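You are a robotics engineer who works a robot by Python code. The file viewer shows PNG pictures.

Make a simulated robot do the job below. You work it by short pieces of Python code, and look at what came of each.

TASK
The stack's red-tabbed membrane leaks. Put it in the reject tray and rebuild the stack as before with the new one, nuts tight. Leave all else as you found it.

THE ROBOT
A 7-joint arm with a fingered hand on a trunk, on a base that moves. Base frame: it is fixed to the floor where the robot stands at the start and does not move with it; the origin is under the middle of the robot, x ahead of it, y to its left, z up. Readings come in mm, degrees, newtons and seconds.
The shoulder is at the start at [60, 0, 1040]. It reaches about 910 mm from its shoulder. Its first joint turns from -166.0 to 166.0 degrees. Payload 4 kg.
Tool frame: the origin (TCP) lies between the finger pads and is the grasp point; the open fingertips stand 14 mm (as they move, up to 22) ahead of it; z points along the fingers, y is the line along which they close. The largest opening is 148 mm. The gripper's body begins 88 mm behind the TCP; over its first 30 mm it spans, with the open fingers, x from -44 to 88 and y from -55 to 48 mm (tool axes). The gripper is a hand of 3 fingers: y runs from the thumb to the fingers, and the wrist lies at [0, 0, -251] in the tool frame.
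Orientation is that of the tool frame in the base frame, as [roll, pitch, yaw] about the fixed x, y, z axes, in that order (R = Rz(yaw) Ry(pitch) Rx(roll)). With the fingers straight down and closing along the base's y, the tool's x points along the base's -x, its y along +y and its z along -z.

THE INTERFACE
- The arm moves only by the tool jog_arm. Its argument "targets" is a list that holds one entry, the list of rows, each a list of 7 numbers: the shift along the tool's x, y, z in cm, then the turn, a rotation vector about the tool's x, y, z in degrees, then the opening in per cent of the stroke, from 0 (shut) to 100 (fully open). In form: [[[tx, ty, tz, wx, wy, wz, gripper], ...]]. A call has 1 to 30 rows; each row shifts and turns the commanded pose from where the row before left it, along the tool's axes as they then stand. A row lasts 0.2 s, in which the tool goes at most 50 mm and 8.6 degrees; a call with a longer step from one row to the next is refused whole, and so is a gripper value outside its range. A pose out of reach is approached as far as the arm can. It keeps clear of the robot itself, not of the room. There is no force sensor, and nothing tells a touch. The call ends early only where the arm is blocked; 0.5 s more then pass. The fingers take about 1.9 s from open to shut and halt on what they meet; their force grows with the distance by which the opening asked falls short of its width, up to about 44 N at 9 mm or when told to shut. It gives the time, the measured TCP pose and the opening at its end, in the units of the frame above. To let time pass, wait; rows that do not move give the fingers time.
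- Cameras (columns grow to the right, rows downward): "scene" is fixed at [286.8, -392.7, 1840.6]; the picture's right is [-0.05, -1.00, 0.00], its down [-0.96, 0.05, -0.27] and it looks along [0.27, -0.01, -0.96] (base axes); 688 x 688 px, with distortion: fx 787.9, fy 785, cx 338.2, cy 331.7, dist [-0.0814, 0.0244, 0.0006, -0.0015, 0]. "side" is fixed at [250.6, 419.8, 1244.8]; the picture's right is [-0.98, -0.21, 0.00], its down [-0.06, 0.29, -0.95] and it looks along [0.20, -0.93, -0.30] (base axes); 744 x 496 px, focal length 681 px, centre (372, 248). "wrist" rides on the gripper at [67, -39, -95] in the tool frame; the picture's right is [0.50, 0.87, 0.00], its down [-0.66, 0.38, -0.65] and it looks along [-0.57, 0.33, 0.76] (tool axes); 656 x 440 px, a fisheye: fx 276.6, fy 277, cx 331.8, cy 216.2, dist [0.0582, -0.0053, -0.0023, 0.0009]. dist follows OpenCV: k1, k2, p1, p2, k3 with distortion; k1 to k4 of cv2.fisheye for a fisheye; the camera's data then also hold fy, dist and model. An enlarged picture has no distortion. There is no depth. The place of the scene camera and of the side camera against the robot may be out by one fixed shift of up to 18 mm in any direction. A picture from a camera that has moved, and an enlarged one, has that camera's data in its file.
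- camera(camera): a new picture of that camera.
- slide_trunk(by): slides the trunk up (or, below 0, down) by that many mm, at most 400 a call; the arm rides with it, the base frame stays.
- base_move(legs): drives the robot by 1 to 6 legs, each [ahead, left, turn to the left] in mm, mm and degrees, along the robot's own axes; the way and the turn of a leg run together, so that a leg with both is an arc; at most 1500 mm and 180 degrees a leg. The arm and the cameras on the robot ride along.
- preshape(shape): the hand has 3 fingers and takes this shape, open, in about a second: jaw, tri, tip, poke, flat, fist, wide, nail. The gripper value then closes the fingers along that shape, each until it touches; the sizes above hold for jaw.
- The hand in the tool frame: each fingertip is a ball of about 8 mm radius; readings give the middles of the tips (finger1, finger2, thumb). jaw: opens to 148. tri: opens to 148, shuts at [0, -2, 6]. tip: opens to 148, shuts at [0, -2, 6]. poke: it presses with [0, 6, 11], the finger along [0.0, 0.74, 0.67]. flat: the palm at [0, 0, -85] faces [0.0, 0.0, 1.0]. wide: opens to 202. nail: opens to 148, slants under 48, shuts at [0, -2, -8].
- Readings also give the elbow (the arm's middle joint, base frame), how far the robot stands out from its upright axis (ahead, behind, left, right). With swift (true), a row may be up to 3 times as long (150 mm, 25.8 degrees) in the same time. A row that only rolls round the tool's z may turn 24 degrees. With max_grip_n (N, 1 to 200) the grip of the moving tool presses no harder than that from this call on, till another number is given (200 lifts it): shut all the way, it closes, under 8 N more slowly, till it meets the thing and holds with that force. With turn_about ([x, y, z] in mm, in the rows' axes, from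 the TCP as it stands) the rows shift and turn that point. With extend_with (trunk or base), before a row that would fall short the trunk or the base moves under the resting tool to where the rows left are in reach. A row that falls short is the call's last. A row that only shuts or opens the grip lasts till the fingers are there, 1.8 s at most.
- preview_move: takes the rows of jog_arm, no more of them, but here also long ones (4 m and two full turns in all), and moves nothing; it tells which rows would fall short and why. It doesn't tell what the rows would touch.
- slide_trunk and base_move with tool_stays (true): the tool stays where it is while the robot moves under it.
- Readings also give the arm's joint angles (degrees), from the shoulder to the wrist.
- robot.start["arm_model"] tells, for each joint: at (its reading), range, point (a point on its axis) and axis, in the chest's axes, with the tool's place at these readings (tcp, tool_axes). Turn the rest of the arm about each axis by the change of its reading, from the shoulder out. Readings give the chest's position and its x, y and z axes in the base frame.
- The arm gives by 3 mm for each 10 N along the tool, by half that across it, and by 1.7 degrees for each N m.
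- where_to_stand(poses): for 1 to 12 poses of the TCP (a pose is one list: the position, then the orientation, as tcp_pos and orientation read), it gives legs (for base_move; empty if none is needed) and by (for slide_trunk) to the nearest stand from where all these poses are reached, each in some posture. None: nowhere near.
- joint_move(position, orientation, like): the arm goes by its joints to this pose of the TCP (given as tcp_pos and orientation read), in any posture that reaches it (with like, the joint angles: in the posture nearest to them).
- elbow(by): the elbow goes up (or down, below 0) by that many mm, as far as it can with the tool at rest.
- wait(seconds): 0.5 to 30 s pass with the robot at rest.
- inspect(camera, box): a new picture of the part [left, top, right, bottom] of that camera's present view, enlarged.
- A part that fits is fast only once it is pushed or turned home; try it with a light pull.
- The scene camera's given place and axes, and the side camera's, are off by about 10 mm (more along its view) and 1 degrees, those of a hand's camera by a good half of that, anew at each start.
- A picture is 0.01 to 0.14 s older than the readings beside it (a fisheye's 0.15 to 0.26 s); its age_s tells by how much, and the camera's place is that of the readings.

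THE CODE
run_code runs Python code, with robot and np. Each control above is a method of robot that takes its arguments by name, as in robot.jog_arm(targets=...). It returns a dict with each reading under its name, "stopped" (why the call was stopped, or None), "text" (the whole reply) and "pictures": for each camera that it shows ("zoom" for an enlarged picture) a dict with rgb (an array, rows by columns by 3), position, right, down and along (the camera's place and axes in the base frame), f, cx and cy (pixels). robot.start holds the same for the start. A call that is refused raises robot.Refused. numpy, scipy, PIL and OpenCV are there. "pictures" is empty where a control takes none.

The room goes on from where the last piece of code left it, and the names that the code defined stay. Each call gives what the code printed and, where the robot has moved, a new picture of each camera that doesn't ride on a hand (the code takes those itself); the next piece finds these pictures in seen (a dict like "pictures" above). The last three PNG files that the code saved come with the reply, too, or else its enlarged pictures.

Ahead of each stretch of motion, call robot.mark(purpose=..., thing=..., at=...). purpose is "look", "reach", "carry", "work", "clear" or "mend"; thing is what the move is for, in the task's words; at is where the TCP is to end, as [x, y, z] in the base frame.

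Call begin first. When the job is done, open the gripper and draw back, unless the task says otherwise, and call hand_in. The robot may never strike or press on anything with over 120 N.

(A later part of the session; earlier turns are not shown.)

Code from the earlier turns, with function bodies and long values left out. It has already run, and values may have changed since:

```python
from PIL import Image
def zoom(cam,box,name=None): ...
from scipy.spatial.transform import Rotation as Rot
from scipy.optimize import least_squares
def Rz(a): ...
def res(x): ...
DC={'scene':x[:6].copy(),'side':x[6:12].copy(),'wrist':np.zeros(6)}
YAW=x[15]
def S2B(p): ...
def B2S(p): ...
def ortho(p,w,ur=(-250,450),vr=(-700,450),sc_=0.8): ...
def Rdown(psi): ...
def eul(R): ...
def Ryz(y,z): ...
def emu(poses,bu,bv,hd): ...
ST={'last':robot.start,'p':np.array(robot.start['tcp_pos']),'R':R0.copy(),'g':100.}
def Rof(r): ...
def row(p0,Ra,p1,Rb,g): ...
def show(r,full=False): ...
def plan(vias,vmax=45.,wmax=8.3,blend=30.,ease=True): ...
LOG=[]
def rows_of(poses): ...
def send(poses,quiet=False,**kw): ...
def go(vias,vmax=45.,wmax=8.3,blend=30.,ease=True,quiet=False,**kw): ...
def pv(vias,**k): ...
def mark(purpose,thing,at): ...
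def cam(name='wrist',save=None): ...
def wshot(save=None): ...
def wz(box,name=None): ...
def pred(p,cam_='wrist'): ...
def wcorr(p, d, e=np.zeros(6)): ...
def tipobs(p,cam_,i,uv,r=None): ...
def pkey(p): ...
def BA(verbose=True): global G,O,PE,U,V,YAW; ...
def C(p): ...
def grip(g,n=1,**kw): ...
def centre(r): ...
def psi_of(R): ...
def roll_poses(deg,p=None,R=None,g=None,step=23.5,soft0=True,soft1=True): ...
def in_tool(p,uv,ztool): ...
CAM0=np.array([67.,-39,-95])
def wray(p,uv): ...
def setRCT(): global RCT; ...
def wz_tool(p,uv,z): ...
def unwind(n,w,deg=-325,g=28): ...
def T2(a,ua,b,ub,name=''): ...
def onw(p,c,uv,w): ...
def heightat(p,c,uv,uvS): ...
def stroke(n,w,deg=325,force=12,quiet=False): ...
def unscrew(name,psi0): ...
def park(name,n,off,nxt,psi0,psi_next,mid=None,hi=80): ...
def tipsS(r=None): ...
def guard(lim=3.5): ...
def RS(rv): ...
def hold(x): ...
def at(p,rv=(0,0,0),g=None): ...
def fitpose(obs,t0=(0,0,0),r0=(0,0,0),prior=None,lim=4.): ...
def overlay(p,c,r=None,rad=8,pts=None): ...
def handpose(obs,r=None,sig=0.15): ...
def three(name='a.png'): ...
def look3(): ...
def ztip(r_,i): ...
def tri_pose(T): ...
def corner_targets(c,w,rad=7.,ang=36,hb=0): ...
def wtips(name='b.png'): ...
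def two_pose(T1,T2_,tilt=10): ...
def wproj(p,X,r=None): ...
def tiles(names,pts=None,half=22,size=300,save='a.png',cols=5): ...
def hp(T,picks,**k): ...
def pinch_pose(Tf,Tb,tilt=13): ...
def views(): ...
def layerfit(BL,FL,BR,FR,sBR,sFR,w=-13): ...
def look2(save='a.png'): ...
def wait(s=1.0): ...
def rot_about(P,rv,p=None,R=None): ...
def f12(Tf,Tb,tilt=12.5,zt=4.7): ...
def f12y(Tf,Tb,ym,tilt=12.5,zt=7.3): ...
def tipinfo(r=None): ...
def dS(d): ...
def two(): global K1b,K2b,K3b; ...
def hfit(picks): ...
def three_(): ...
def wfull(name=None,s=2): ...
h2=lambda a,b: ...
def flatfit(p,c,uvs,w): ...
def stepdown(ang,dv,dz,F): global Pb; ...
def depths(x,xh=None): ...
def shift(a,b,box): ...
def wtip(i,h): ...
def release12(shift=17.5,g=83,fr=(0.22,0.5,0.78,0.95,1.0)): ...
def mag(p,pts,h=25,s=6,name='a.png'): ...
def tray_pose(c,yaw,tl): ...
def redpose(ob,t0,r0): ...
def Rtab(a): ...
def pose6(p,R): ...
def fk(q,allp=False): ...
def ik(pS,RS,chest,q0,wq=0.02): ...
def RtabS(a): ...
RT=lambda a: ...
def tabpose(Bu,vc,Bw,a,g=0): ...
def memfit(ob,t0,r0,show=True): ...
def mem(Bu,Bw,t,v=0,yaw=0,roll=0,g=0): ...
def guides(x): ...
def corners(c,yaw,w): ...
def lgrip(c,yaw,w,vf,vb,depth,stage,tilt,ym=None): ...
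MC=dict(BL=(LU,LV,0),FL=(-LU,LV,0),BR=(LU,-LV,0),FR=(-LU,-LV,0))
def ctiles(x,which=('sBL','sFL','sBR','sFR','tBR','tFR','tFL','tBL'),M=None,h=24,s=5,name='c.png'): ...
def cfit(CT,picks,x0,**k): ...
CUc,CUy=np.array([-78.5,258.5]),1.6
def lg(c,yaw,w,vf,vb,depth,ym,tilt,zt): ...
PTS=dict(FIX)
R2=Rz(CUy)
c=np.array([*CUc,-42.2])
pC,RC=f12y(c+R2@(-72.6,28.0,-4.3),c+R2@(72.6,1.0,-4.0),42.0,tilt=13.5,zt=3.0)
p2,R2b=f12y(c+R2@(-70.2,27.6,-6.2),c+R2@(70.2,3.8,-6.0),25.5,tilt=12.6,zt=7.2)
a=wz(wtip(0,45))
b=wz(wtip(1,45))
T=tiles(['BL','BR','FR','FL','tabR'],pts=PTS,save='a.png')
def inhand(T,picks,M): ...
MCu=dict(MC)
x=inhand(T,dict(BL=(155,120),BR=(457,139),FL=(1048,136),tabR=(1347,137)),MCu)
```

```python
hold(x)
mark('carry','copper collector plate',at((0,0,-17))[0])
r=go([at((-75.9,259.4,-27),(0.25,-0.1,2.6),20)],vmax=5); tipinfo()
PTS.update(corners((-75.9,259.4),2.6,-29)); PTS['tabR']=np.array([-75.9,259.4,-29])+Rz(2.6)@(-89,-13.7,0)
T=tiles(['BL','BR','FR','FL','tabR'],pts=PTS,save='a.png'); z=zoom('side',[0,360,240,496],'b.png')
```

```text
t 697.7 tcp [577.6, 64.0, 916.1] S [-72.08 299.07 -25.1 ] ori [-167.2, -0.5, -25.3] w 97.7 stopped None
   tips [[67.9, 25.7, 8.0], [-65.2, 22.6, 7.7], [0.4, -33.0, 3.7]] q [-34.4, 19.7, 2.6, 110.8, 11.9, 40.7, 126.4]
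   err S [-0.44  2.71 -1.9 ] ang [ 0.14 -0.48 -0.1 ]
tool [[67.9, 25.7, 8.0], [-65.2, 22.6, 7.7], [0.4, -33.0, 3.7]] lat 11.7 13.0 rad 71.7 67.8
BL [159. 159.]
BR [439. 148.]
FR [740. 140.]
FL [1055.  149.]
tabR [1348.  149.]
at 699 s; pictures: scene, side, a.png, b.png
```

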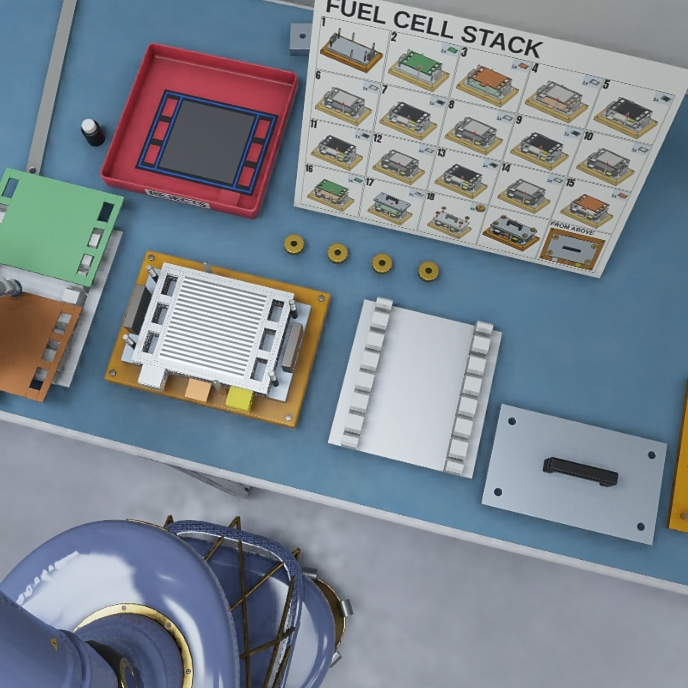

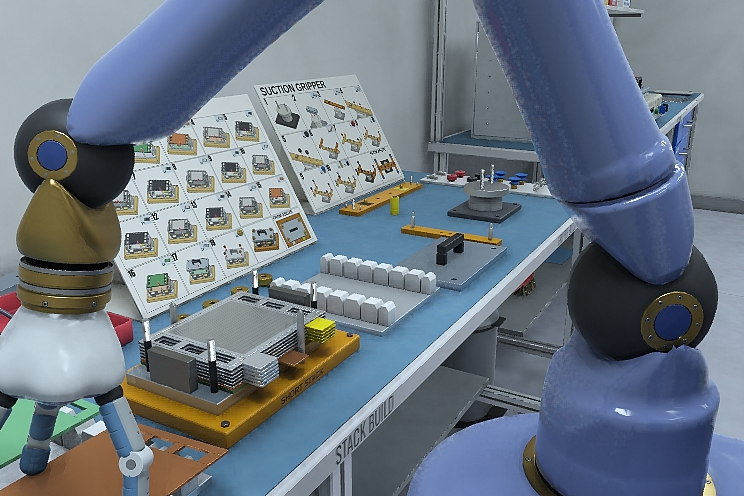

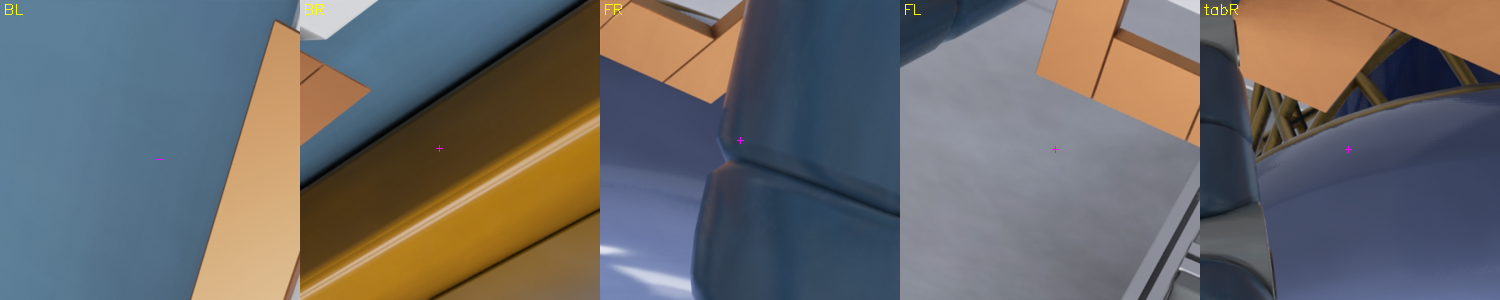

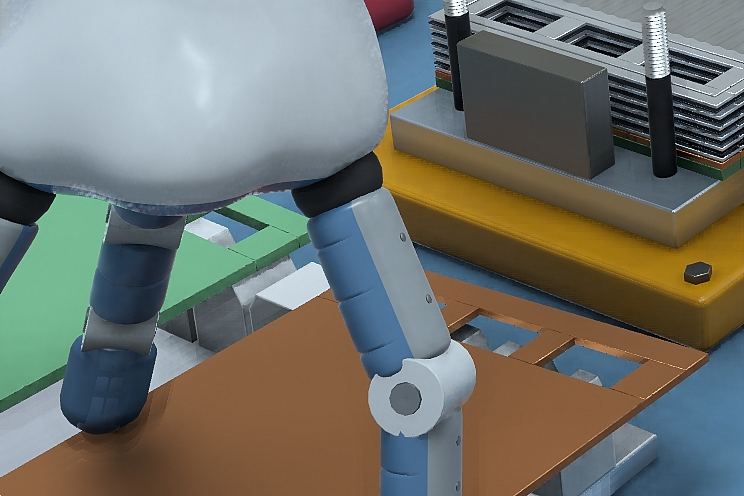

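```python
r=wait(0.5); tipinfo()
W=wfull('a.png'); C1=zoom('scene',[0,250,170,420],'c.png'); z=zoom('side',[0,360,240,496],'b.png')
```

```text
t 702.0 tcp [577.6, 64.1, 916.2] S [-72.11 299.17 -25.  ] ori [-167.2, -0.4, -25.3] w 98.4 stopped None
   tips [[67.9, 25.7, 8.0], [-64.0, 22.2, 8.6], [0.1, -34.0, 4.6]] q [-34.4, 19.8, 2.6, 110.8, 12.0, 40.7, 126.4]
[[  -8.11  266.47  -38.02]
 [-138.17  288.69  -38.75]
 [ -67.18  332.99  -21.96]]
tool [[67.9, 25.7, 8.0], [-64.0, 22.2, 8.6], [0.1, -34.0, 4.6]] lat 11.7 12.8 rad 71.7 66.5
at 704 s; pictures: scene, side, a.png, c.png, b.png
```

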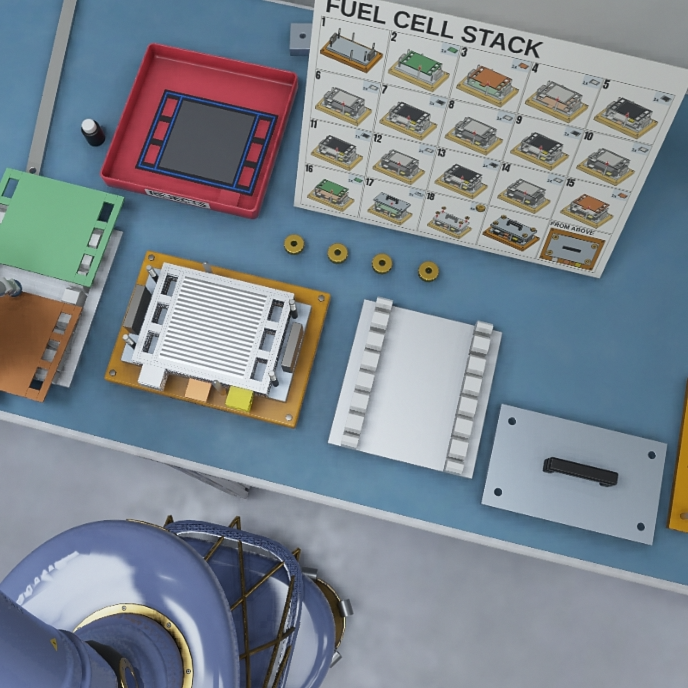

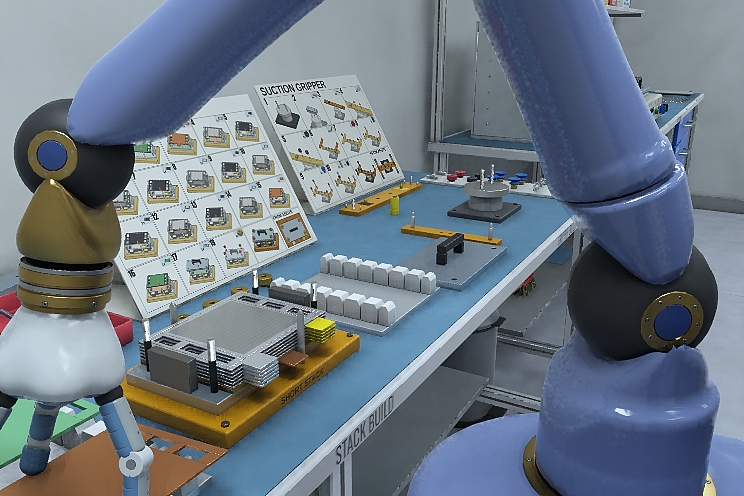

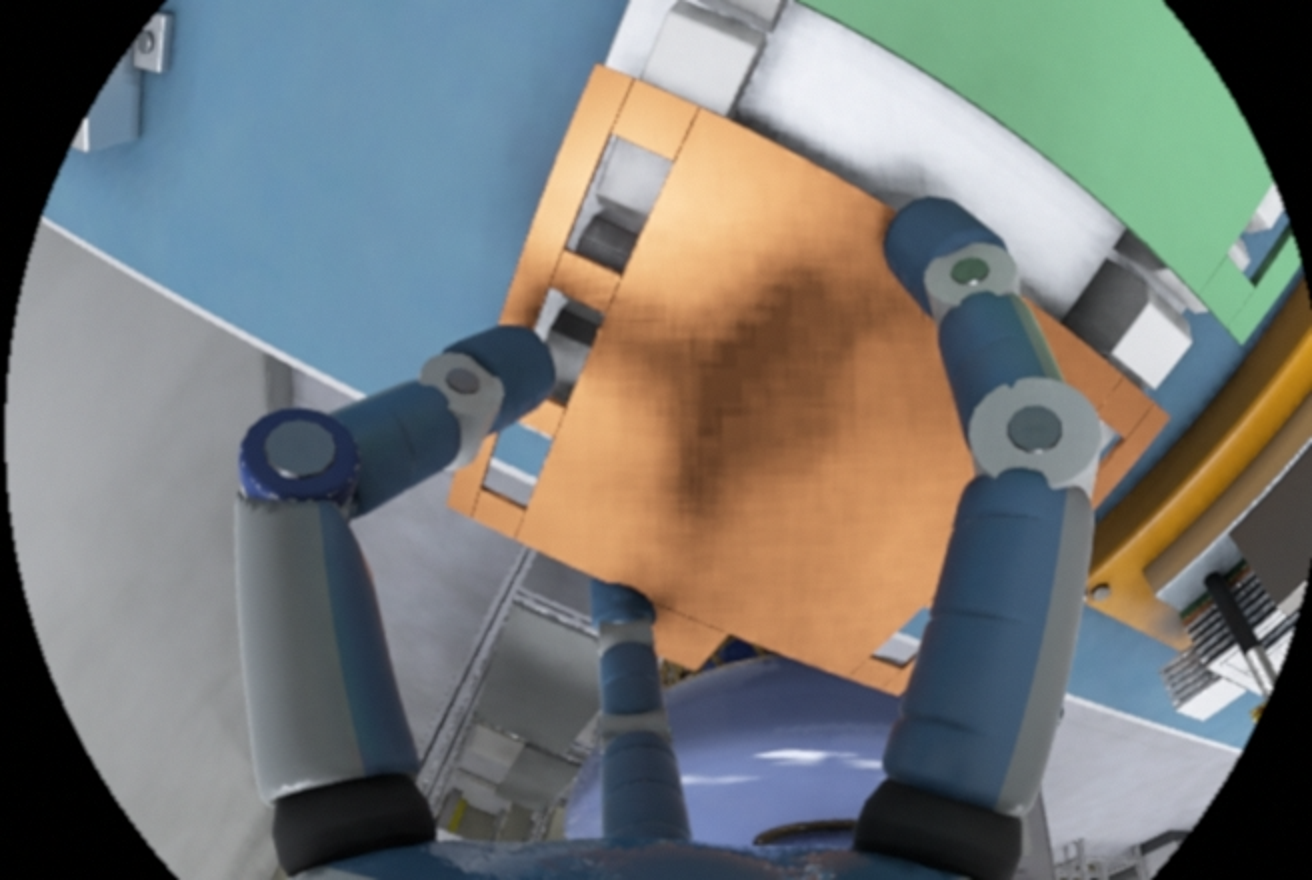

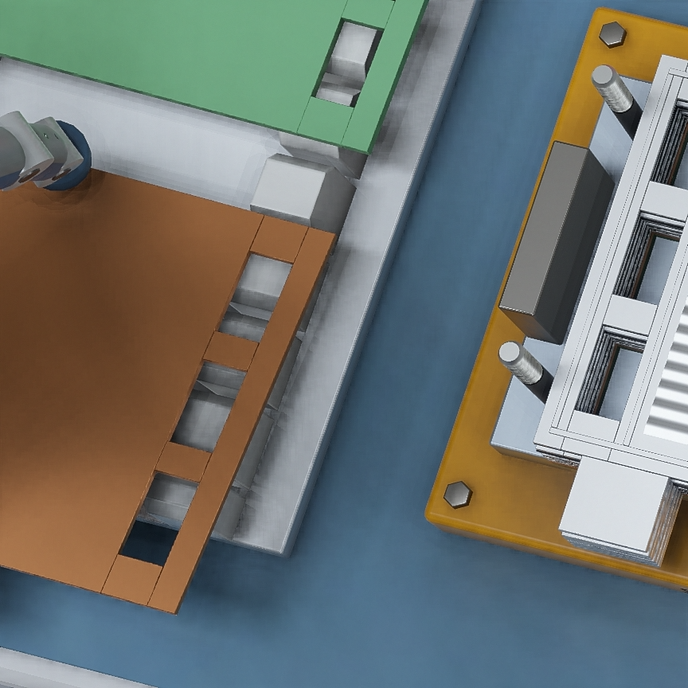

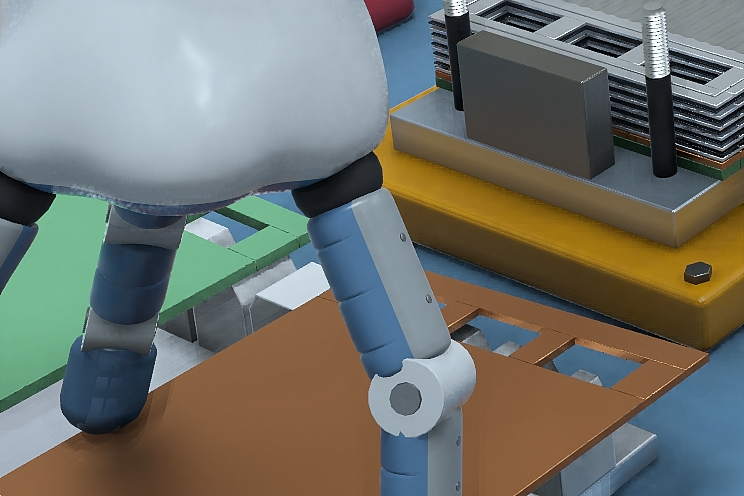

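```python
mark('mend','copper collector plate',ST['p']+dS((2,17,-8)))
nrm=-ST['R'][:,1].copy(); nrm[2]=0; nrm/=np.linalg.norm(nrm); p0=ST['p'].copy(); R0=ST['R'].copy()
rows=[(p0+dS((0,0,-3)),R0,20),(p0+dS((0,0,-5.5)),R0,20)]+[(p0+dS((0,0,-6))+nrm*19*f,R0,83) for f in (0.2,0.45,0.7,0.9,1,1,1)]
r=send(rows); print(tipsS()); tipinfo()
PTS.update(corners((-73,260),-1,-42.2)); PTS['tabR']=np.array([-73,260,-42.2])+Rz(-1)@(-89,-13.7,0)
T=tiles(['BL','BR','FR','FL','tabR'],pts=PTS,save='a.png'); W=wfull('b.png'); C1=zoom('scene',[0,280,140,420],'c.png')
```

```text
t 705.7 tcp [584.1, 81.1, 912.6] S [-70.91 317.33 -28.6 ] ori [-167.3, -0.3, -25.2] w 169.5 stopped None
   tips [[80.3, 46.4, 0.5], [-79.9, 45.6, 0.0], [0.0, -91.7, 0.1]] q [-36.2, 22.1, 2.6, 108.1, 11.4, 40.8, 128.6]
   err S [-1.92  2.16  0.6 ] ang [ 0.07 -0.27 -0.  ]
[[   2.32  261.36  -38.87]
 [-156.2   284.48  -39.05]
 [ -58.47  405.94   -8.54]]
tool [[80.3, 46.4, 0.5], [-79.9, 45.6, 0.0], [0.0, -91.7, 0.1]] lat -0.0 0.5 rad 92.7 92.0
BL [152. 157.]
BR [438. 148.]
FR [743. 140.]
FL [1056.  150.]
tabR [1350.  146.]
at 706 s; pictures: scene, side, a.png, b.png, c.png
```

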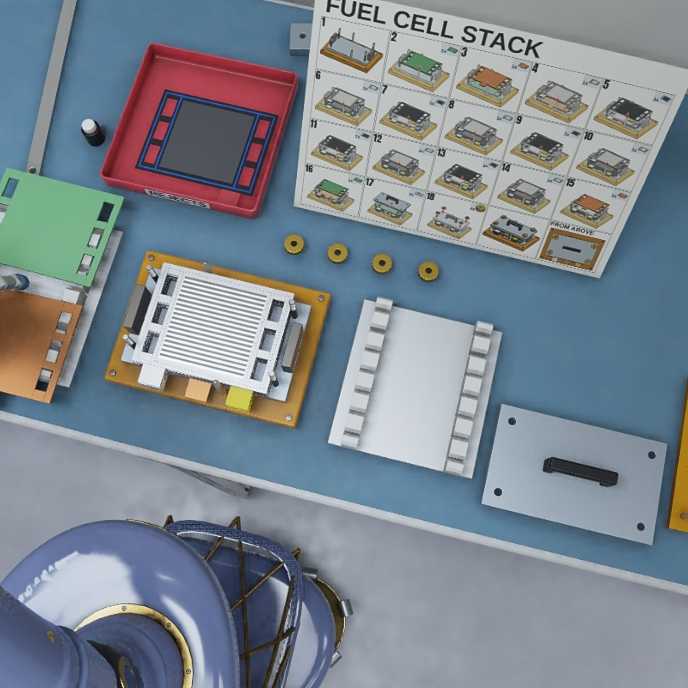

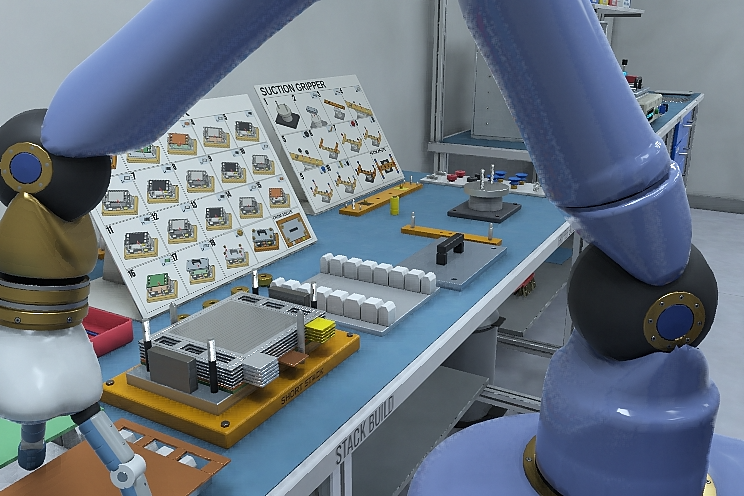

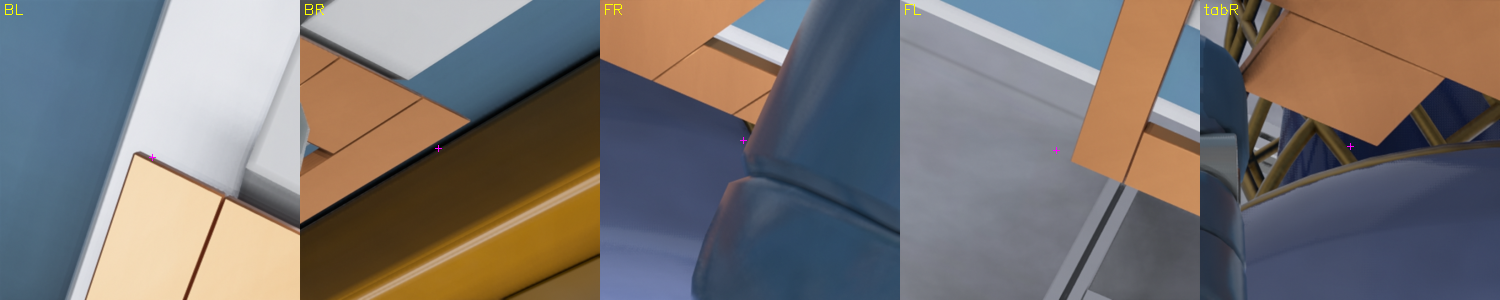

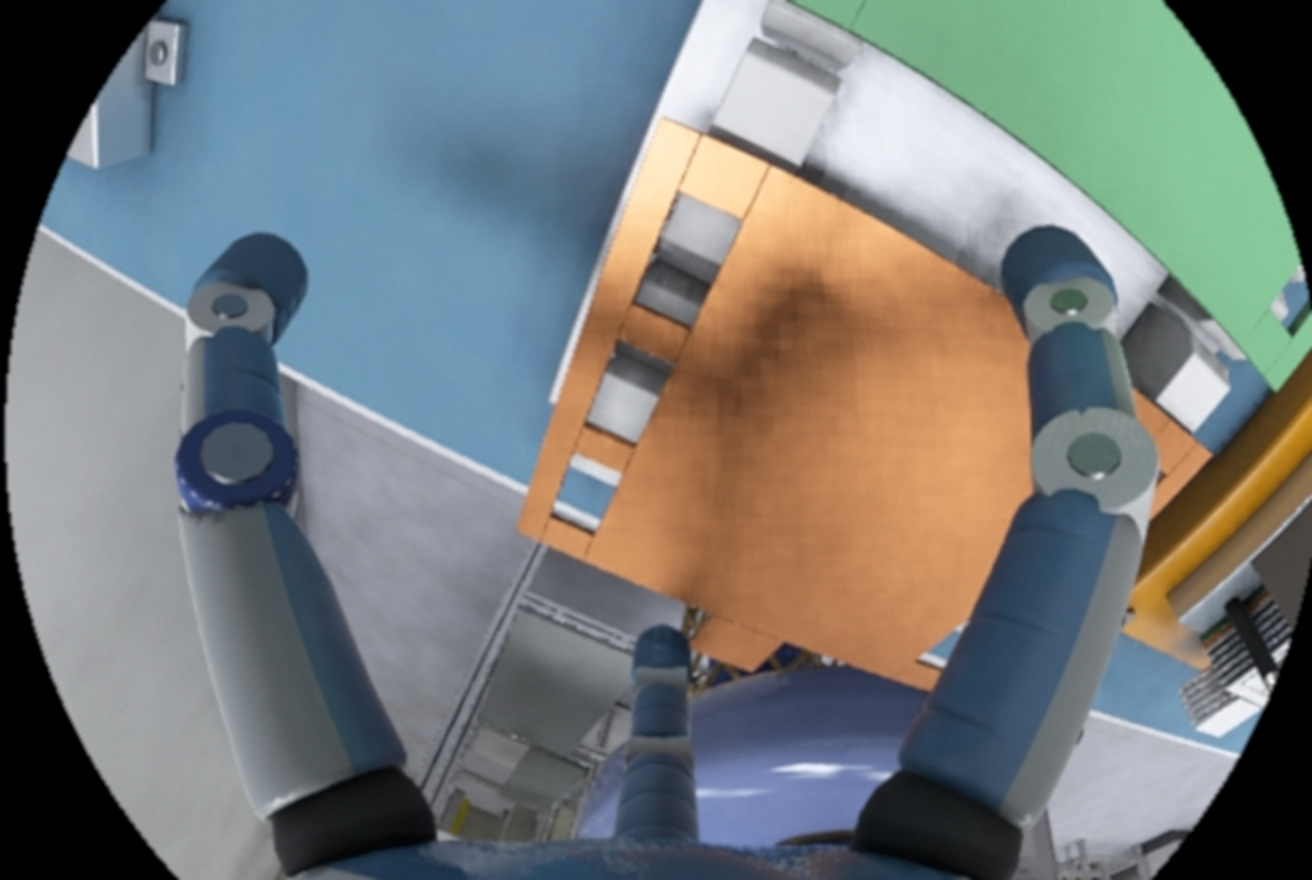

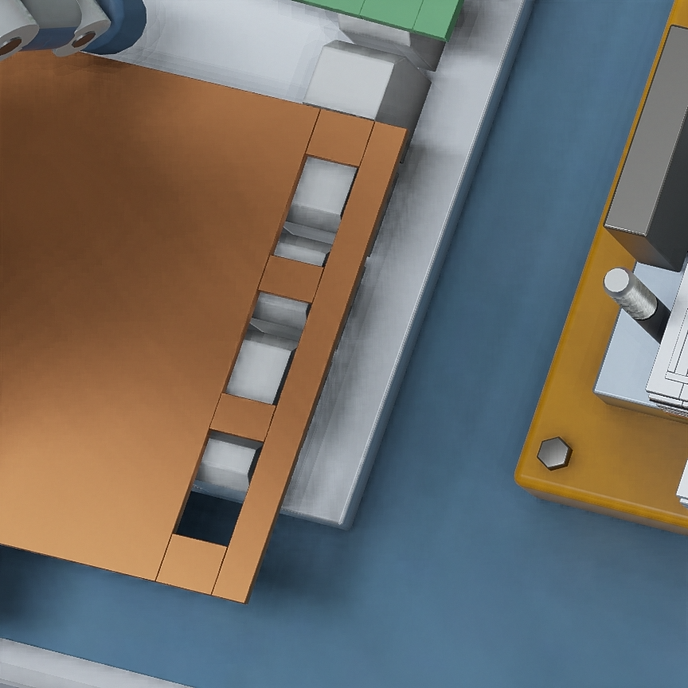

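```python
x=inhand(T,dict(BL=(134,155),BR=(470,121),FL=(1072,160),tabR=(1378,146)),MCu)
print(B2S(ST['p']),B2S(ST['last']['tcp_pos']),tipsS()); tipinfo()
p=cam('scene'); Image.fromarray(p['rgb']).save('s.png')
p=cam('side'); Image.fromarray(p['rgb']).save('d.png')
wfull('w.png')
```

```text
plate (by reading) [-70.59 259.25 -42.15   0.13  -0.09   0.95] res [ 0.2  0.3  0.5 -0.6  0.3  0.3 -1.4 -0.2]
tips in plate frame [[72.9, 0.9, 3.2], [-85.2, 26.6, 3.2], [14.6, 146.5, 33.3]]
corners w [-41.9, -42.2, -42.4, -42.1]
[-68.99 315.17 -29.2 ] [-70.91 317.33 -28.6 ] [[   2.32  261.36  -38.87]
 [-156.2   284.48  -39.05]
 [ -58.47  405.94   -8.54]]
tool [[80.3, 46.4, 0.5], [-79.9, 45.6, 0.0], [0.0, -91.7, 0.1]] lat -0.0 0.5 rad 92.7 92.0
at 706 s; pictures: s.png, d.png, w.png
```

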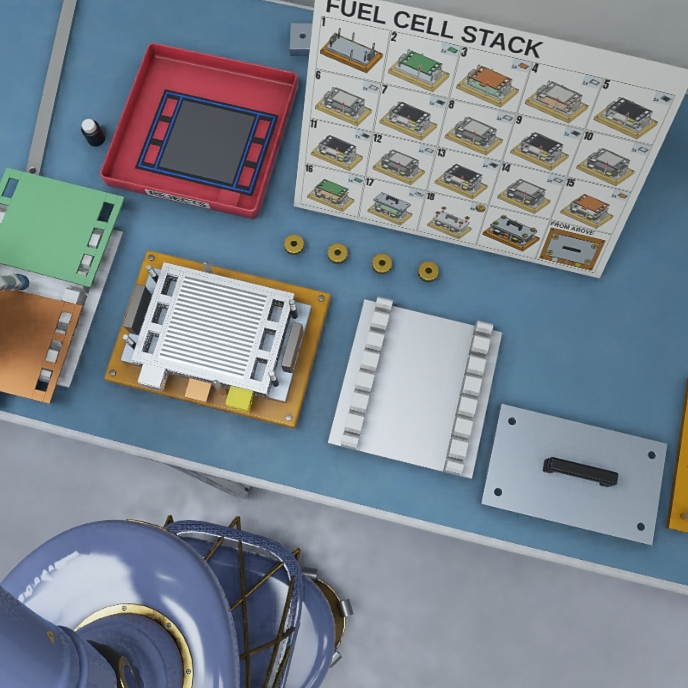

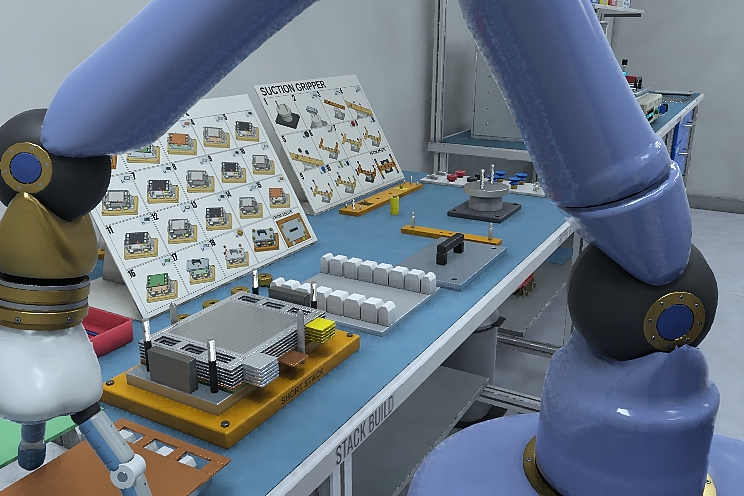

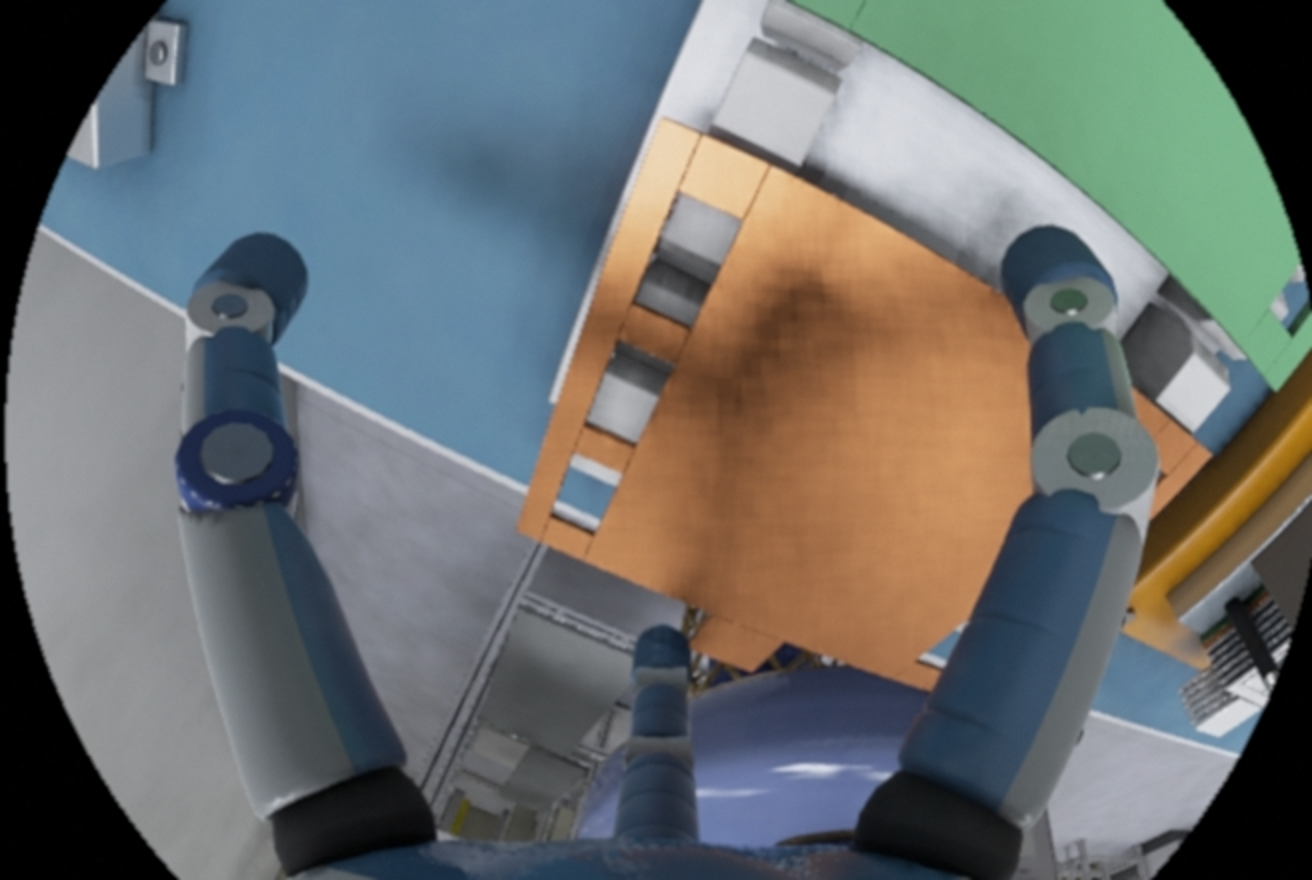

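```python
print(len(LOG))
for i,(p,R,g,r) in enumerate(LOG):
    if i<len(LOG)-62: continue
    Rs=Rz(YAW).T@R
    tilt=np.degrees(np.arcsin(-Rs[2,1])); diag=np.degrees(np.arctan2(-Rs[1,0],Rs[0,0])); roll=np.degrees(np.arcsin(Rs[2,0]))
    print(i,round(r.get('time',0) or 0,1),'p',B2S(p).round(1),'e',(B2S(r['tcp_pos'])-B2S(p)).round(1),'tilt %.1f diag %.1f roll %.1f g %.0f'%(tilt,diag,roll,g),np.round(r['fingertips'],1).tolist())
print(list(LOG[-1][3].keys()))
```

```text
2  0.9 -0.7] tilt 14.8 diag 0.9 roll 0.1 g 20 [[69.2, 26.8, 7.3], [-71.3, 29.7, 6.1], [0.2, -44.8, 8.0]]
179 0 p [ 2.2 35.2 -0.6] e [-0.2 -0.3 -1.7] tilt 14.8 diag 0.9 roll 0.1 g 20 [[68.3, 26.9, 7.3], [-69.9, 28.9, 6.9], [0.2, -44.8, 8.0]]
180 0 p [ 2.7 36.1  6.6] e [-0.5 -1.3 -2.2] tilt 13.0 diag 1.2 roll 0.1 g 20 [[68.0, 25.9, 6.7], [-71.2, 28.5, 6.3], [0.2, -44.8, 8.0]]
181 0 p [ 3.4 36.8 37.1] e [-1.5 -0.6 -0.5] tilt 8.6 diag 1.6 roll -0.4 g 20 [[67.3, 26.3, 6.8], [-71.2, 28.5, 6.3], [0.2, -44.8, 8.0]]
182 0 p [ -69.3 -222.5  -26.2] e [-1.2  0.8 -0.7] tilt 8.9 diag 2.2 roll -0.1 g 20 [[66.8, 26.2, 8.3], [-71.2, 28.5, 6.3], [0.2, -44.8, 8.0]]
183 0 p [ -71. -224.  -33.] e [-1.9 -0.4  0.1] tilt 8.9 diag 2.4 roll -0.1 g 20 [[66.8, 26.2, 8.3], [-71.2, 28.5, 6.3], [0.2, -44.8, 8.0]]
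184 0 p [ -70.4 -209.   -33. ] e [-0.9  1.1 -2.1] tilt 8.9 diag 2.4 roll -0.1 g 80 [[76.8, 44.4, 2.6], [-77.2, 44.9, 1.5], [0.3, -88.8, 1.5]]
185 0 p [ 4.1 47.3 -4.8] e [-1.3  1.4  0.7] tilt 16.8 diag 2.6 roll -0.1 g 80 [[76.8, 44.4, 2.6], [-77.2, 44.9, 1.5], [0.3, -88.8, 1.5]]
186 0 p [ 4.1 47.3 -4.8] e [ 0.5 -1.7 -0.4] tilt 16.8 diag 2.6 roll -0.1 g 20 [[68.7, 36.2, 6.8], [-72.0, 38.8, 5.4], [-0.6, -57.9, 8.1]]
187 0 p [ 2.6 40.  -7.3] e [ 0.8  0.2 -0.6] tilt 16.7 diag 1.6 roll 0.0 g 20 [[68.9, 30.9, 6.7], [-71.9, 33.2, 6.6], [0.5, -51.2, 7.8]]
188 0 p [ 2.2 35.  -8.1] e [-0.9  0.1 -0.2] tilt 15.5 diag 0.9 roll 0.1 g 20 [[69.1, 26.2, 8.0], [-71.9, 27.8, 7.1], [0.4, -44.9, 9.2]]
189 0 p [ 2.2 35.3 -2.1] e [-0.3  0.6 -1.3] tilt 15.5 diag 0.9 roll 0.1 g 20 [[68.3, 27.1, 7.7], [-71.9, 27.8, 7.1], [0.4, -44.9, 9.2]]
190 0 p [ 2.3 37.   4.5] e [-0.3 -0.  -1.2] tilt 10.0 diag 1.1 roll 0.2 g 20 [[68.3, 27.1, 7.7], [-70.1, 28.7, 7.5], [0.4, -44.9, 9.2]]
191 0 p [ 3.  37.1 44.3] e [-0.3 -0.   0.3] tilt 9.0 diag 1.4 roll -0.6 g 20 [[27.7, 11.6, 5.3], [-30.8, 18.1, 4.3], [-0.6, -21.9, 4.4]]
192 0 p [21.5 32.1 33.1] e [-0.4 -1.1 -1. ] tilt 8.7 diag 1.4 roll -8.6 g 42 [[44.3, 25.0, 6.1], [-44.6, 24.8, 6.5], [0.0, -49.9, 5.4]]
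193 0 p [21.2 25.6 33.1] e [-1.4  0.6 -1.5] tilt 8.7 diag 1.4 roll -8.6 g 42 [[44.3, 25.0, 6.1], [-44.6, 24.8, 6.5], [0.0, -49.9, 5.4]]
194 0 p [21.5 13.6 33.1] e [-1.1  1.1 -1.8] tilt 8.7 diag 1.4 roll -8.6 g 42 [[44.3, 25.0, 6.1], [-44.6, 24.8, 6.5], [0.0, -49.9, 5.4]]
195 0 p [24.3  5.6 21.1] e [-1.1 -1.2 -1.3] tilt 8.7 diag 1.4 roll -8.6 g 42 [[44.3, 25.0, 6.1], [-44.6, 24.8, 6.5], [0.0, -49.9, 5.4]]
196 0 p [ 4.1 47.   5.2] e [-1.8  0.5 -0.2] tilt 17.6 diag 2.6 roll -0.1 g 80 [[76.5, 44.7, 2.3], [-75.6, 43.5, 1.7], [0.1, -89.1, 1.9]]
197 0 p [ 4.1 46.2 -5.8] e [-1.6  1.4 -0.8] tilt 17.6 diag 2.4 roll 0.4 g 80 [[76.5, 44.6, 2.3], [-77.1, 44.0, 2.3], [0.1, -89.1, 1.9]]
198 0 p [ 4.1 46.2 -5.8] e [-0.5 -2.  -1.1] tilt 17.6 diag 2.4 roll 0.4 g 20 [[69.8, 36.5, 6.6], [-70.9, 37.5, 6.4], [-0.8, -57.2, 7.9]]
199 0 p [ 2.8 38.9 -8.4] e [-1.1  0.3 -0.9] tilt 17.3 diag 1.7 roll 0.4 g 20 [[70.8, 30.7, 6.1], [-70.6, 30.2, 6.7], [0.1, -51.4, 8.2]]
200 0 p [ 2.4 33.6 -9.4] e [-0.1  0.5 -0.2] tilt 16.0 diag 1.0 roll 0.5 g 20 [[69.5, 28.0, 7.1], [-70.3, 26.2, 7.3], [0.4, -45.5, 7.9]]
201 0 p [ 2.4 34.4 -4.2] e [-0.4 -1.2 -0.5] tilt 14.0 diag 1.0 roll 0.6 g 20 [[69.5, 28.0, 7.1], [-69.2, 25.6, 7.6], [0.4, -45.5, 7.9]]
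202 0 p [ 2.4 34.3 15.2] e [-1.3 -0.5 -0.8] tilt 13.9 diag 1.0 roll 0.6 g 20 [[69.5, 28.0, 7.1], [-69.2, 25.6, 7.6], [0.4, -45.5, 7.9]]
203 0 p [269.2 136.4 -34.4] e [ 0.3  0.9 -0.6] tilt 13.0 diag 1.9 roll 11.9 g 20 [[70.4, 25.5, 6.6], [-69.2, 25.6, 7.6], [0.4, -45.5, 7.9]]
204 0 p [269.5 136.4 -41.7] e [-1.6 -1.2 -1.2] tilt 13.0 diag 1.9 roll 10.4 g 20 [[70.4, 25.5, 6.6], [-69.2, 25.6, 7.6], [0.4, -45.5, 7.9]]
205 0 p [269.4 145.4 -41.7] e [-0.2 -0.9 -1.5] tilt 13.0 diag 1.9 roll 10.4 g 77 [[74.5, 43.2, 3.6], [-74.2, 43.6, 4.7], [-0.6, -85.8, 2.8]]
206 0 p [  23.9 -314.   105. ] e [-1.5  0.6  1.3] tilt -0.0 diag -30.0 roll 0.0 g 22 [[26.5, 15.1, 6.0], [-25.6, 14.7, 5.4], [0.6, -30.7, 6.4]]
207 0 p [  21.8 -315.3   77. ] e [-2.4 -1.1  0.9] tilt -0.0 diag -30.0 roll 0.0 g 22 [[26.5, 15.1, 6.0], [-25.6, 14.7, 5.4], [0.6, -30.7, 6.4]]
208 0 p [  21.8 -315.3   77. ] e [-2.4 -1.1  1.1] tilt -0.0 diag -30.0 roll 0.0 g 0 [[6.7, 3.4, 6.1], [-6.1, 1.8, 4.4], [1.1, -6.4, 5.0]]
209 0 p [  21.8 -315.3   99. ] e [-2.   1.7  0.9] tilt -0.0 diag -30.0 roll 0.0 g 0 [[6.7, 3.4, 6.1], [-5.7, 1.6, 4.1], [1.1, -6.4, 5.0]]
210 0 p [-28.3 -56.1 152.8] e [-0.6 -0.3 -1.9] tilt -16.7 diag -35.2 roll 29.8 g 0 [[6.4, 3.9, 6.3], [-5.8, 0.8, 3.8], [0.1, -7.5, 4.4]]
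211 0 p [-81.1 -55.1  58. ] e [-0.8 -0.6  0.3] tilt -33.5 diag -79.5 roll 55.2 g 0 [[6.2, 4.8, 6.4], [-5.8, 0.8, 3.8], [0.1, -7.5, 4.4]]
212 0 p [-81.6 -53.7  36.2] e [ 0.6 -0.9  0.1] tilt -36.0 diag -83.1 roll 53.1 g 0 [[6.2, 4.8, 6.4], [-5.8, 0.8, 3.8], [0.1, -7.5, 4.4]]
213 0 p [-80.6 -54.1  17.2] e [-0.4  1.5  0.3] tilt -36.1 diag -83.6 roll 53.0 g 0 [[6.2, 4.8, 6.4], [-5.8, 0.8, 3.8], [0.1, -7.5, 4.4]]
214 0 p [-81.9 -55.3  -4. ] e [-1.  -0.4  1.3] tilt -36.0 diag -86.0 roll 53.5 g 0 [[6.2, 4.8, 6.4], [-5.8, 0.8, 3.8], [0.1, -7.5, 4.4]]
215 0 p [-111.9  -55.3  -13.5] e [ 0.3 -1.2  0.5] tilt -36.0 diag -86.0 roll 53.5 g 8 [[13.7, 7.8, 4.8], [-14.1, 7.4, 6.1], [0.1, -15.1, 5.0]]
216 0 p [-91.6 -53.8   2.3] e [-1.  -1.4  1.5] tilt -36.0 diag -86.0 roll 53.5 g 24 [[28.4, 15.9, 4.8], [-27.3, 16.6, 6.2], [-0.1, -32.4, 4.9]]
217 0 p [-88.6 -47.8  -0.5] e [-2.  -0.8  0.7] tilt -36.0 diag -86.0 roll 53.5 g 24 [[28.4, 15.9, 4.8], [-27.3, 16.6, 6.2], [-0.1, -32.4, 4.9]]
218 0 p [-307.8 -262.5   51.4] e [-1.2  0.6 -0.2] tilt 12.0 diag 2.5 roll -0.0 g 84 [[79.4, 45.5, -1.2], [-79.4, 45.5, -1.1], [0.3, -93.5, -1.2]]
219 0 p [ -70.8 -213.6  -32.9] e [-1.3  2.2 -0.6] tilt 12.5 diag 2.4 roll -0.0 g 84 [[81.5, 46.6, -1.2], [-79.4, 45.5, -1.1], [0.3, -93.5, -1.2]]
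220 0 p [ -70.8 -213.6  -32.9] e [-1.1  1.9 -0.8] tilt 12.5 diag 2.4 roll -0.0 g 20 [[66.1, 33.1, 7.4], [-73.5, 37.7, 3.6], [0.6, -57.9, 8.4]]
221 0 p [ -71.8 -226.   -34.5] e [-0.1  2.5  0.7] tilt 11.8 diag 1.6 roll 0.0 g 20 [[65.7, 23.8, 8.5], [-74.3, 30.6, 4.9], [0.1, -45.3, 6.2]]
222 0 p [ -70.6 -225.5  -20.1] e [-1.4  1.   1.1] tilt 10.3 diag 2.8 roll -0.4 g 20 [[65.7, 23.8, 8.5], [-74.3, 30.6, 4.9], [0.1, -45.3, 6.2]]
223 0 p [ 6.3 31.8 26.7] e [-0.4  3.1  0. ] tilt 8.8 diag 4.4 roll -0.2 g 20 [[65.7, 23.8, 8.5], [-74.3, 30.6, 4.9], [0.1, -45.3, 6.2]]
224 0 p [ 9.  31.7 22.7] e [-2.9  2.7  0.7] tilt 9.0 diag 4.2 roll -0.4 g 20 [[65.7, 23.8, 8.5], [-74.3, 30.6, 4.9], [0.1, -45.3, 6.2]]
225 0 p [ 9.3 31.5  1.4] e [-1.3  1.3 -0.4] tilt 9.1 diag 3.9 roll -0.6 g 20 [[65.7, 23.8, 8.5], [-74.3, 30.6, 4.9], [0.1, -45.3, 6.2]]
226 0 p [  9.   32.  -11.8] e [-1.9  2.4  1.3] tilt 9.3 diag 4.1 roll -0.4 g 20 [[64.8, 23.8, 9.2], [-72.5, 31.4, 4.5], [0.1, -45.3, 6.2]]
227 0 p [ 9.  45.7 -9.7] e [-2.4  3.1 -0.5] tilt 16.1 diag 4.1 roll -0.9 g 82 [[78.9, 45.7, -0.4], [-78.7, 45.7, 1.4], [0.3, -91.1, -0.5]]
228 0 p [-72.2 308.   -3.5] e [-1.5  1.3  0.1] tilt 13.0 diag 7.6 roll 0.0 g 82 [[79.4, 45.3, 0.0], [-78.7, 45.7, 1.4], [0.3, -91.1, -0.5]]
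229 0 p [-69.9 310.9 -35. ] e [-1.4  2.2  1.7] tilt 13.5 diag 8.9 roll 0.1 g 82 [[79.4, 45.3, 0.0], [-78.7, 45.7, 1.4], [0.3, -91.1, -0.5]]
230 0 p [-68.7 311.8 -35.7] e [-3.   3.3  1.7] tilt 13.5 diag 8.9 roll 0.1 g 20 [[76.4, 43.8, 3.0], [-75.5, 42.9, 2.9], [-0.2, -75.5, 6.5]]
231 0 p [-71.7 296.4 -37.8] e [-1.5  2.7  2.4] tilt 12.6 diag 8.0 roll 0.1 g 20 [[71.8, 31.0, 6.0], [-71.3, 33.2, 5.9], [0.2, -46.6, 8.4]]
232 0 p [-71.6 296.4 -23.2] e [-0.4  2.7 -1.9] tilt 12.6 diag 8.1 roll 0.0 g 20 [[67.9, 25.7, 8.0], [-65.2, 22.6, 7.7], [0.4, -33.0, 3.7]]
233 0 p [-69.  315.2 -29.2] e [-1.9  2.2  0.6] tilt 12.6 diag 8.1 roll 0.0 g 83 [[80.3, 46.4, 0.5], [-79.9, 45.6, 0.0], [0.0, -91.7, 0.1]]
['stopped', 'text', 'clock', 'tcp_pos', 'orientation', 'gripper_width', 'shape', 'fingertips', 'joint angles', 'elbow', "joints allow a turn about the tool's z of", 'trunk travel left (down, up)', 'robot x, y, heading', 'stands out', 'chest position', 'chest axes']
at 706 s; pictures: none, as the robot has not moved
```

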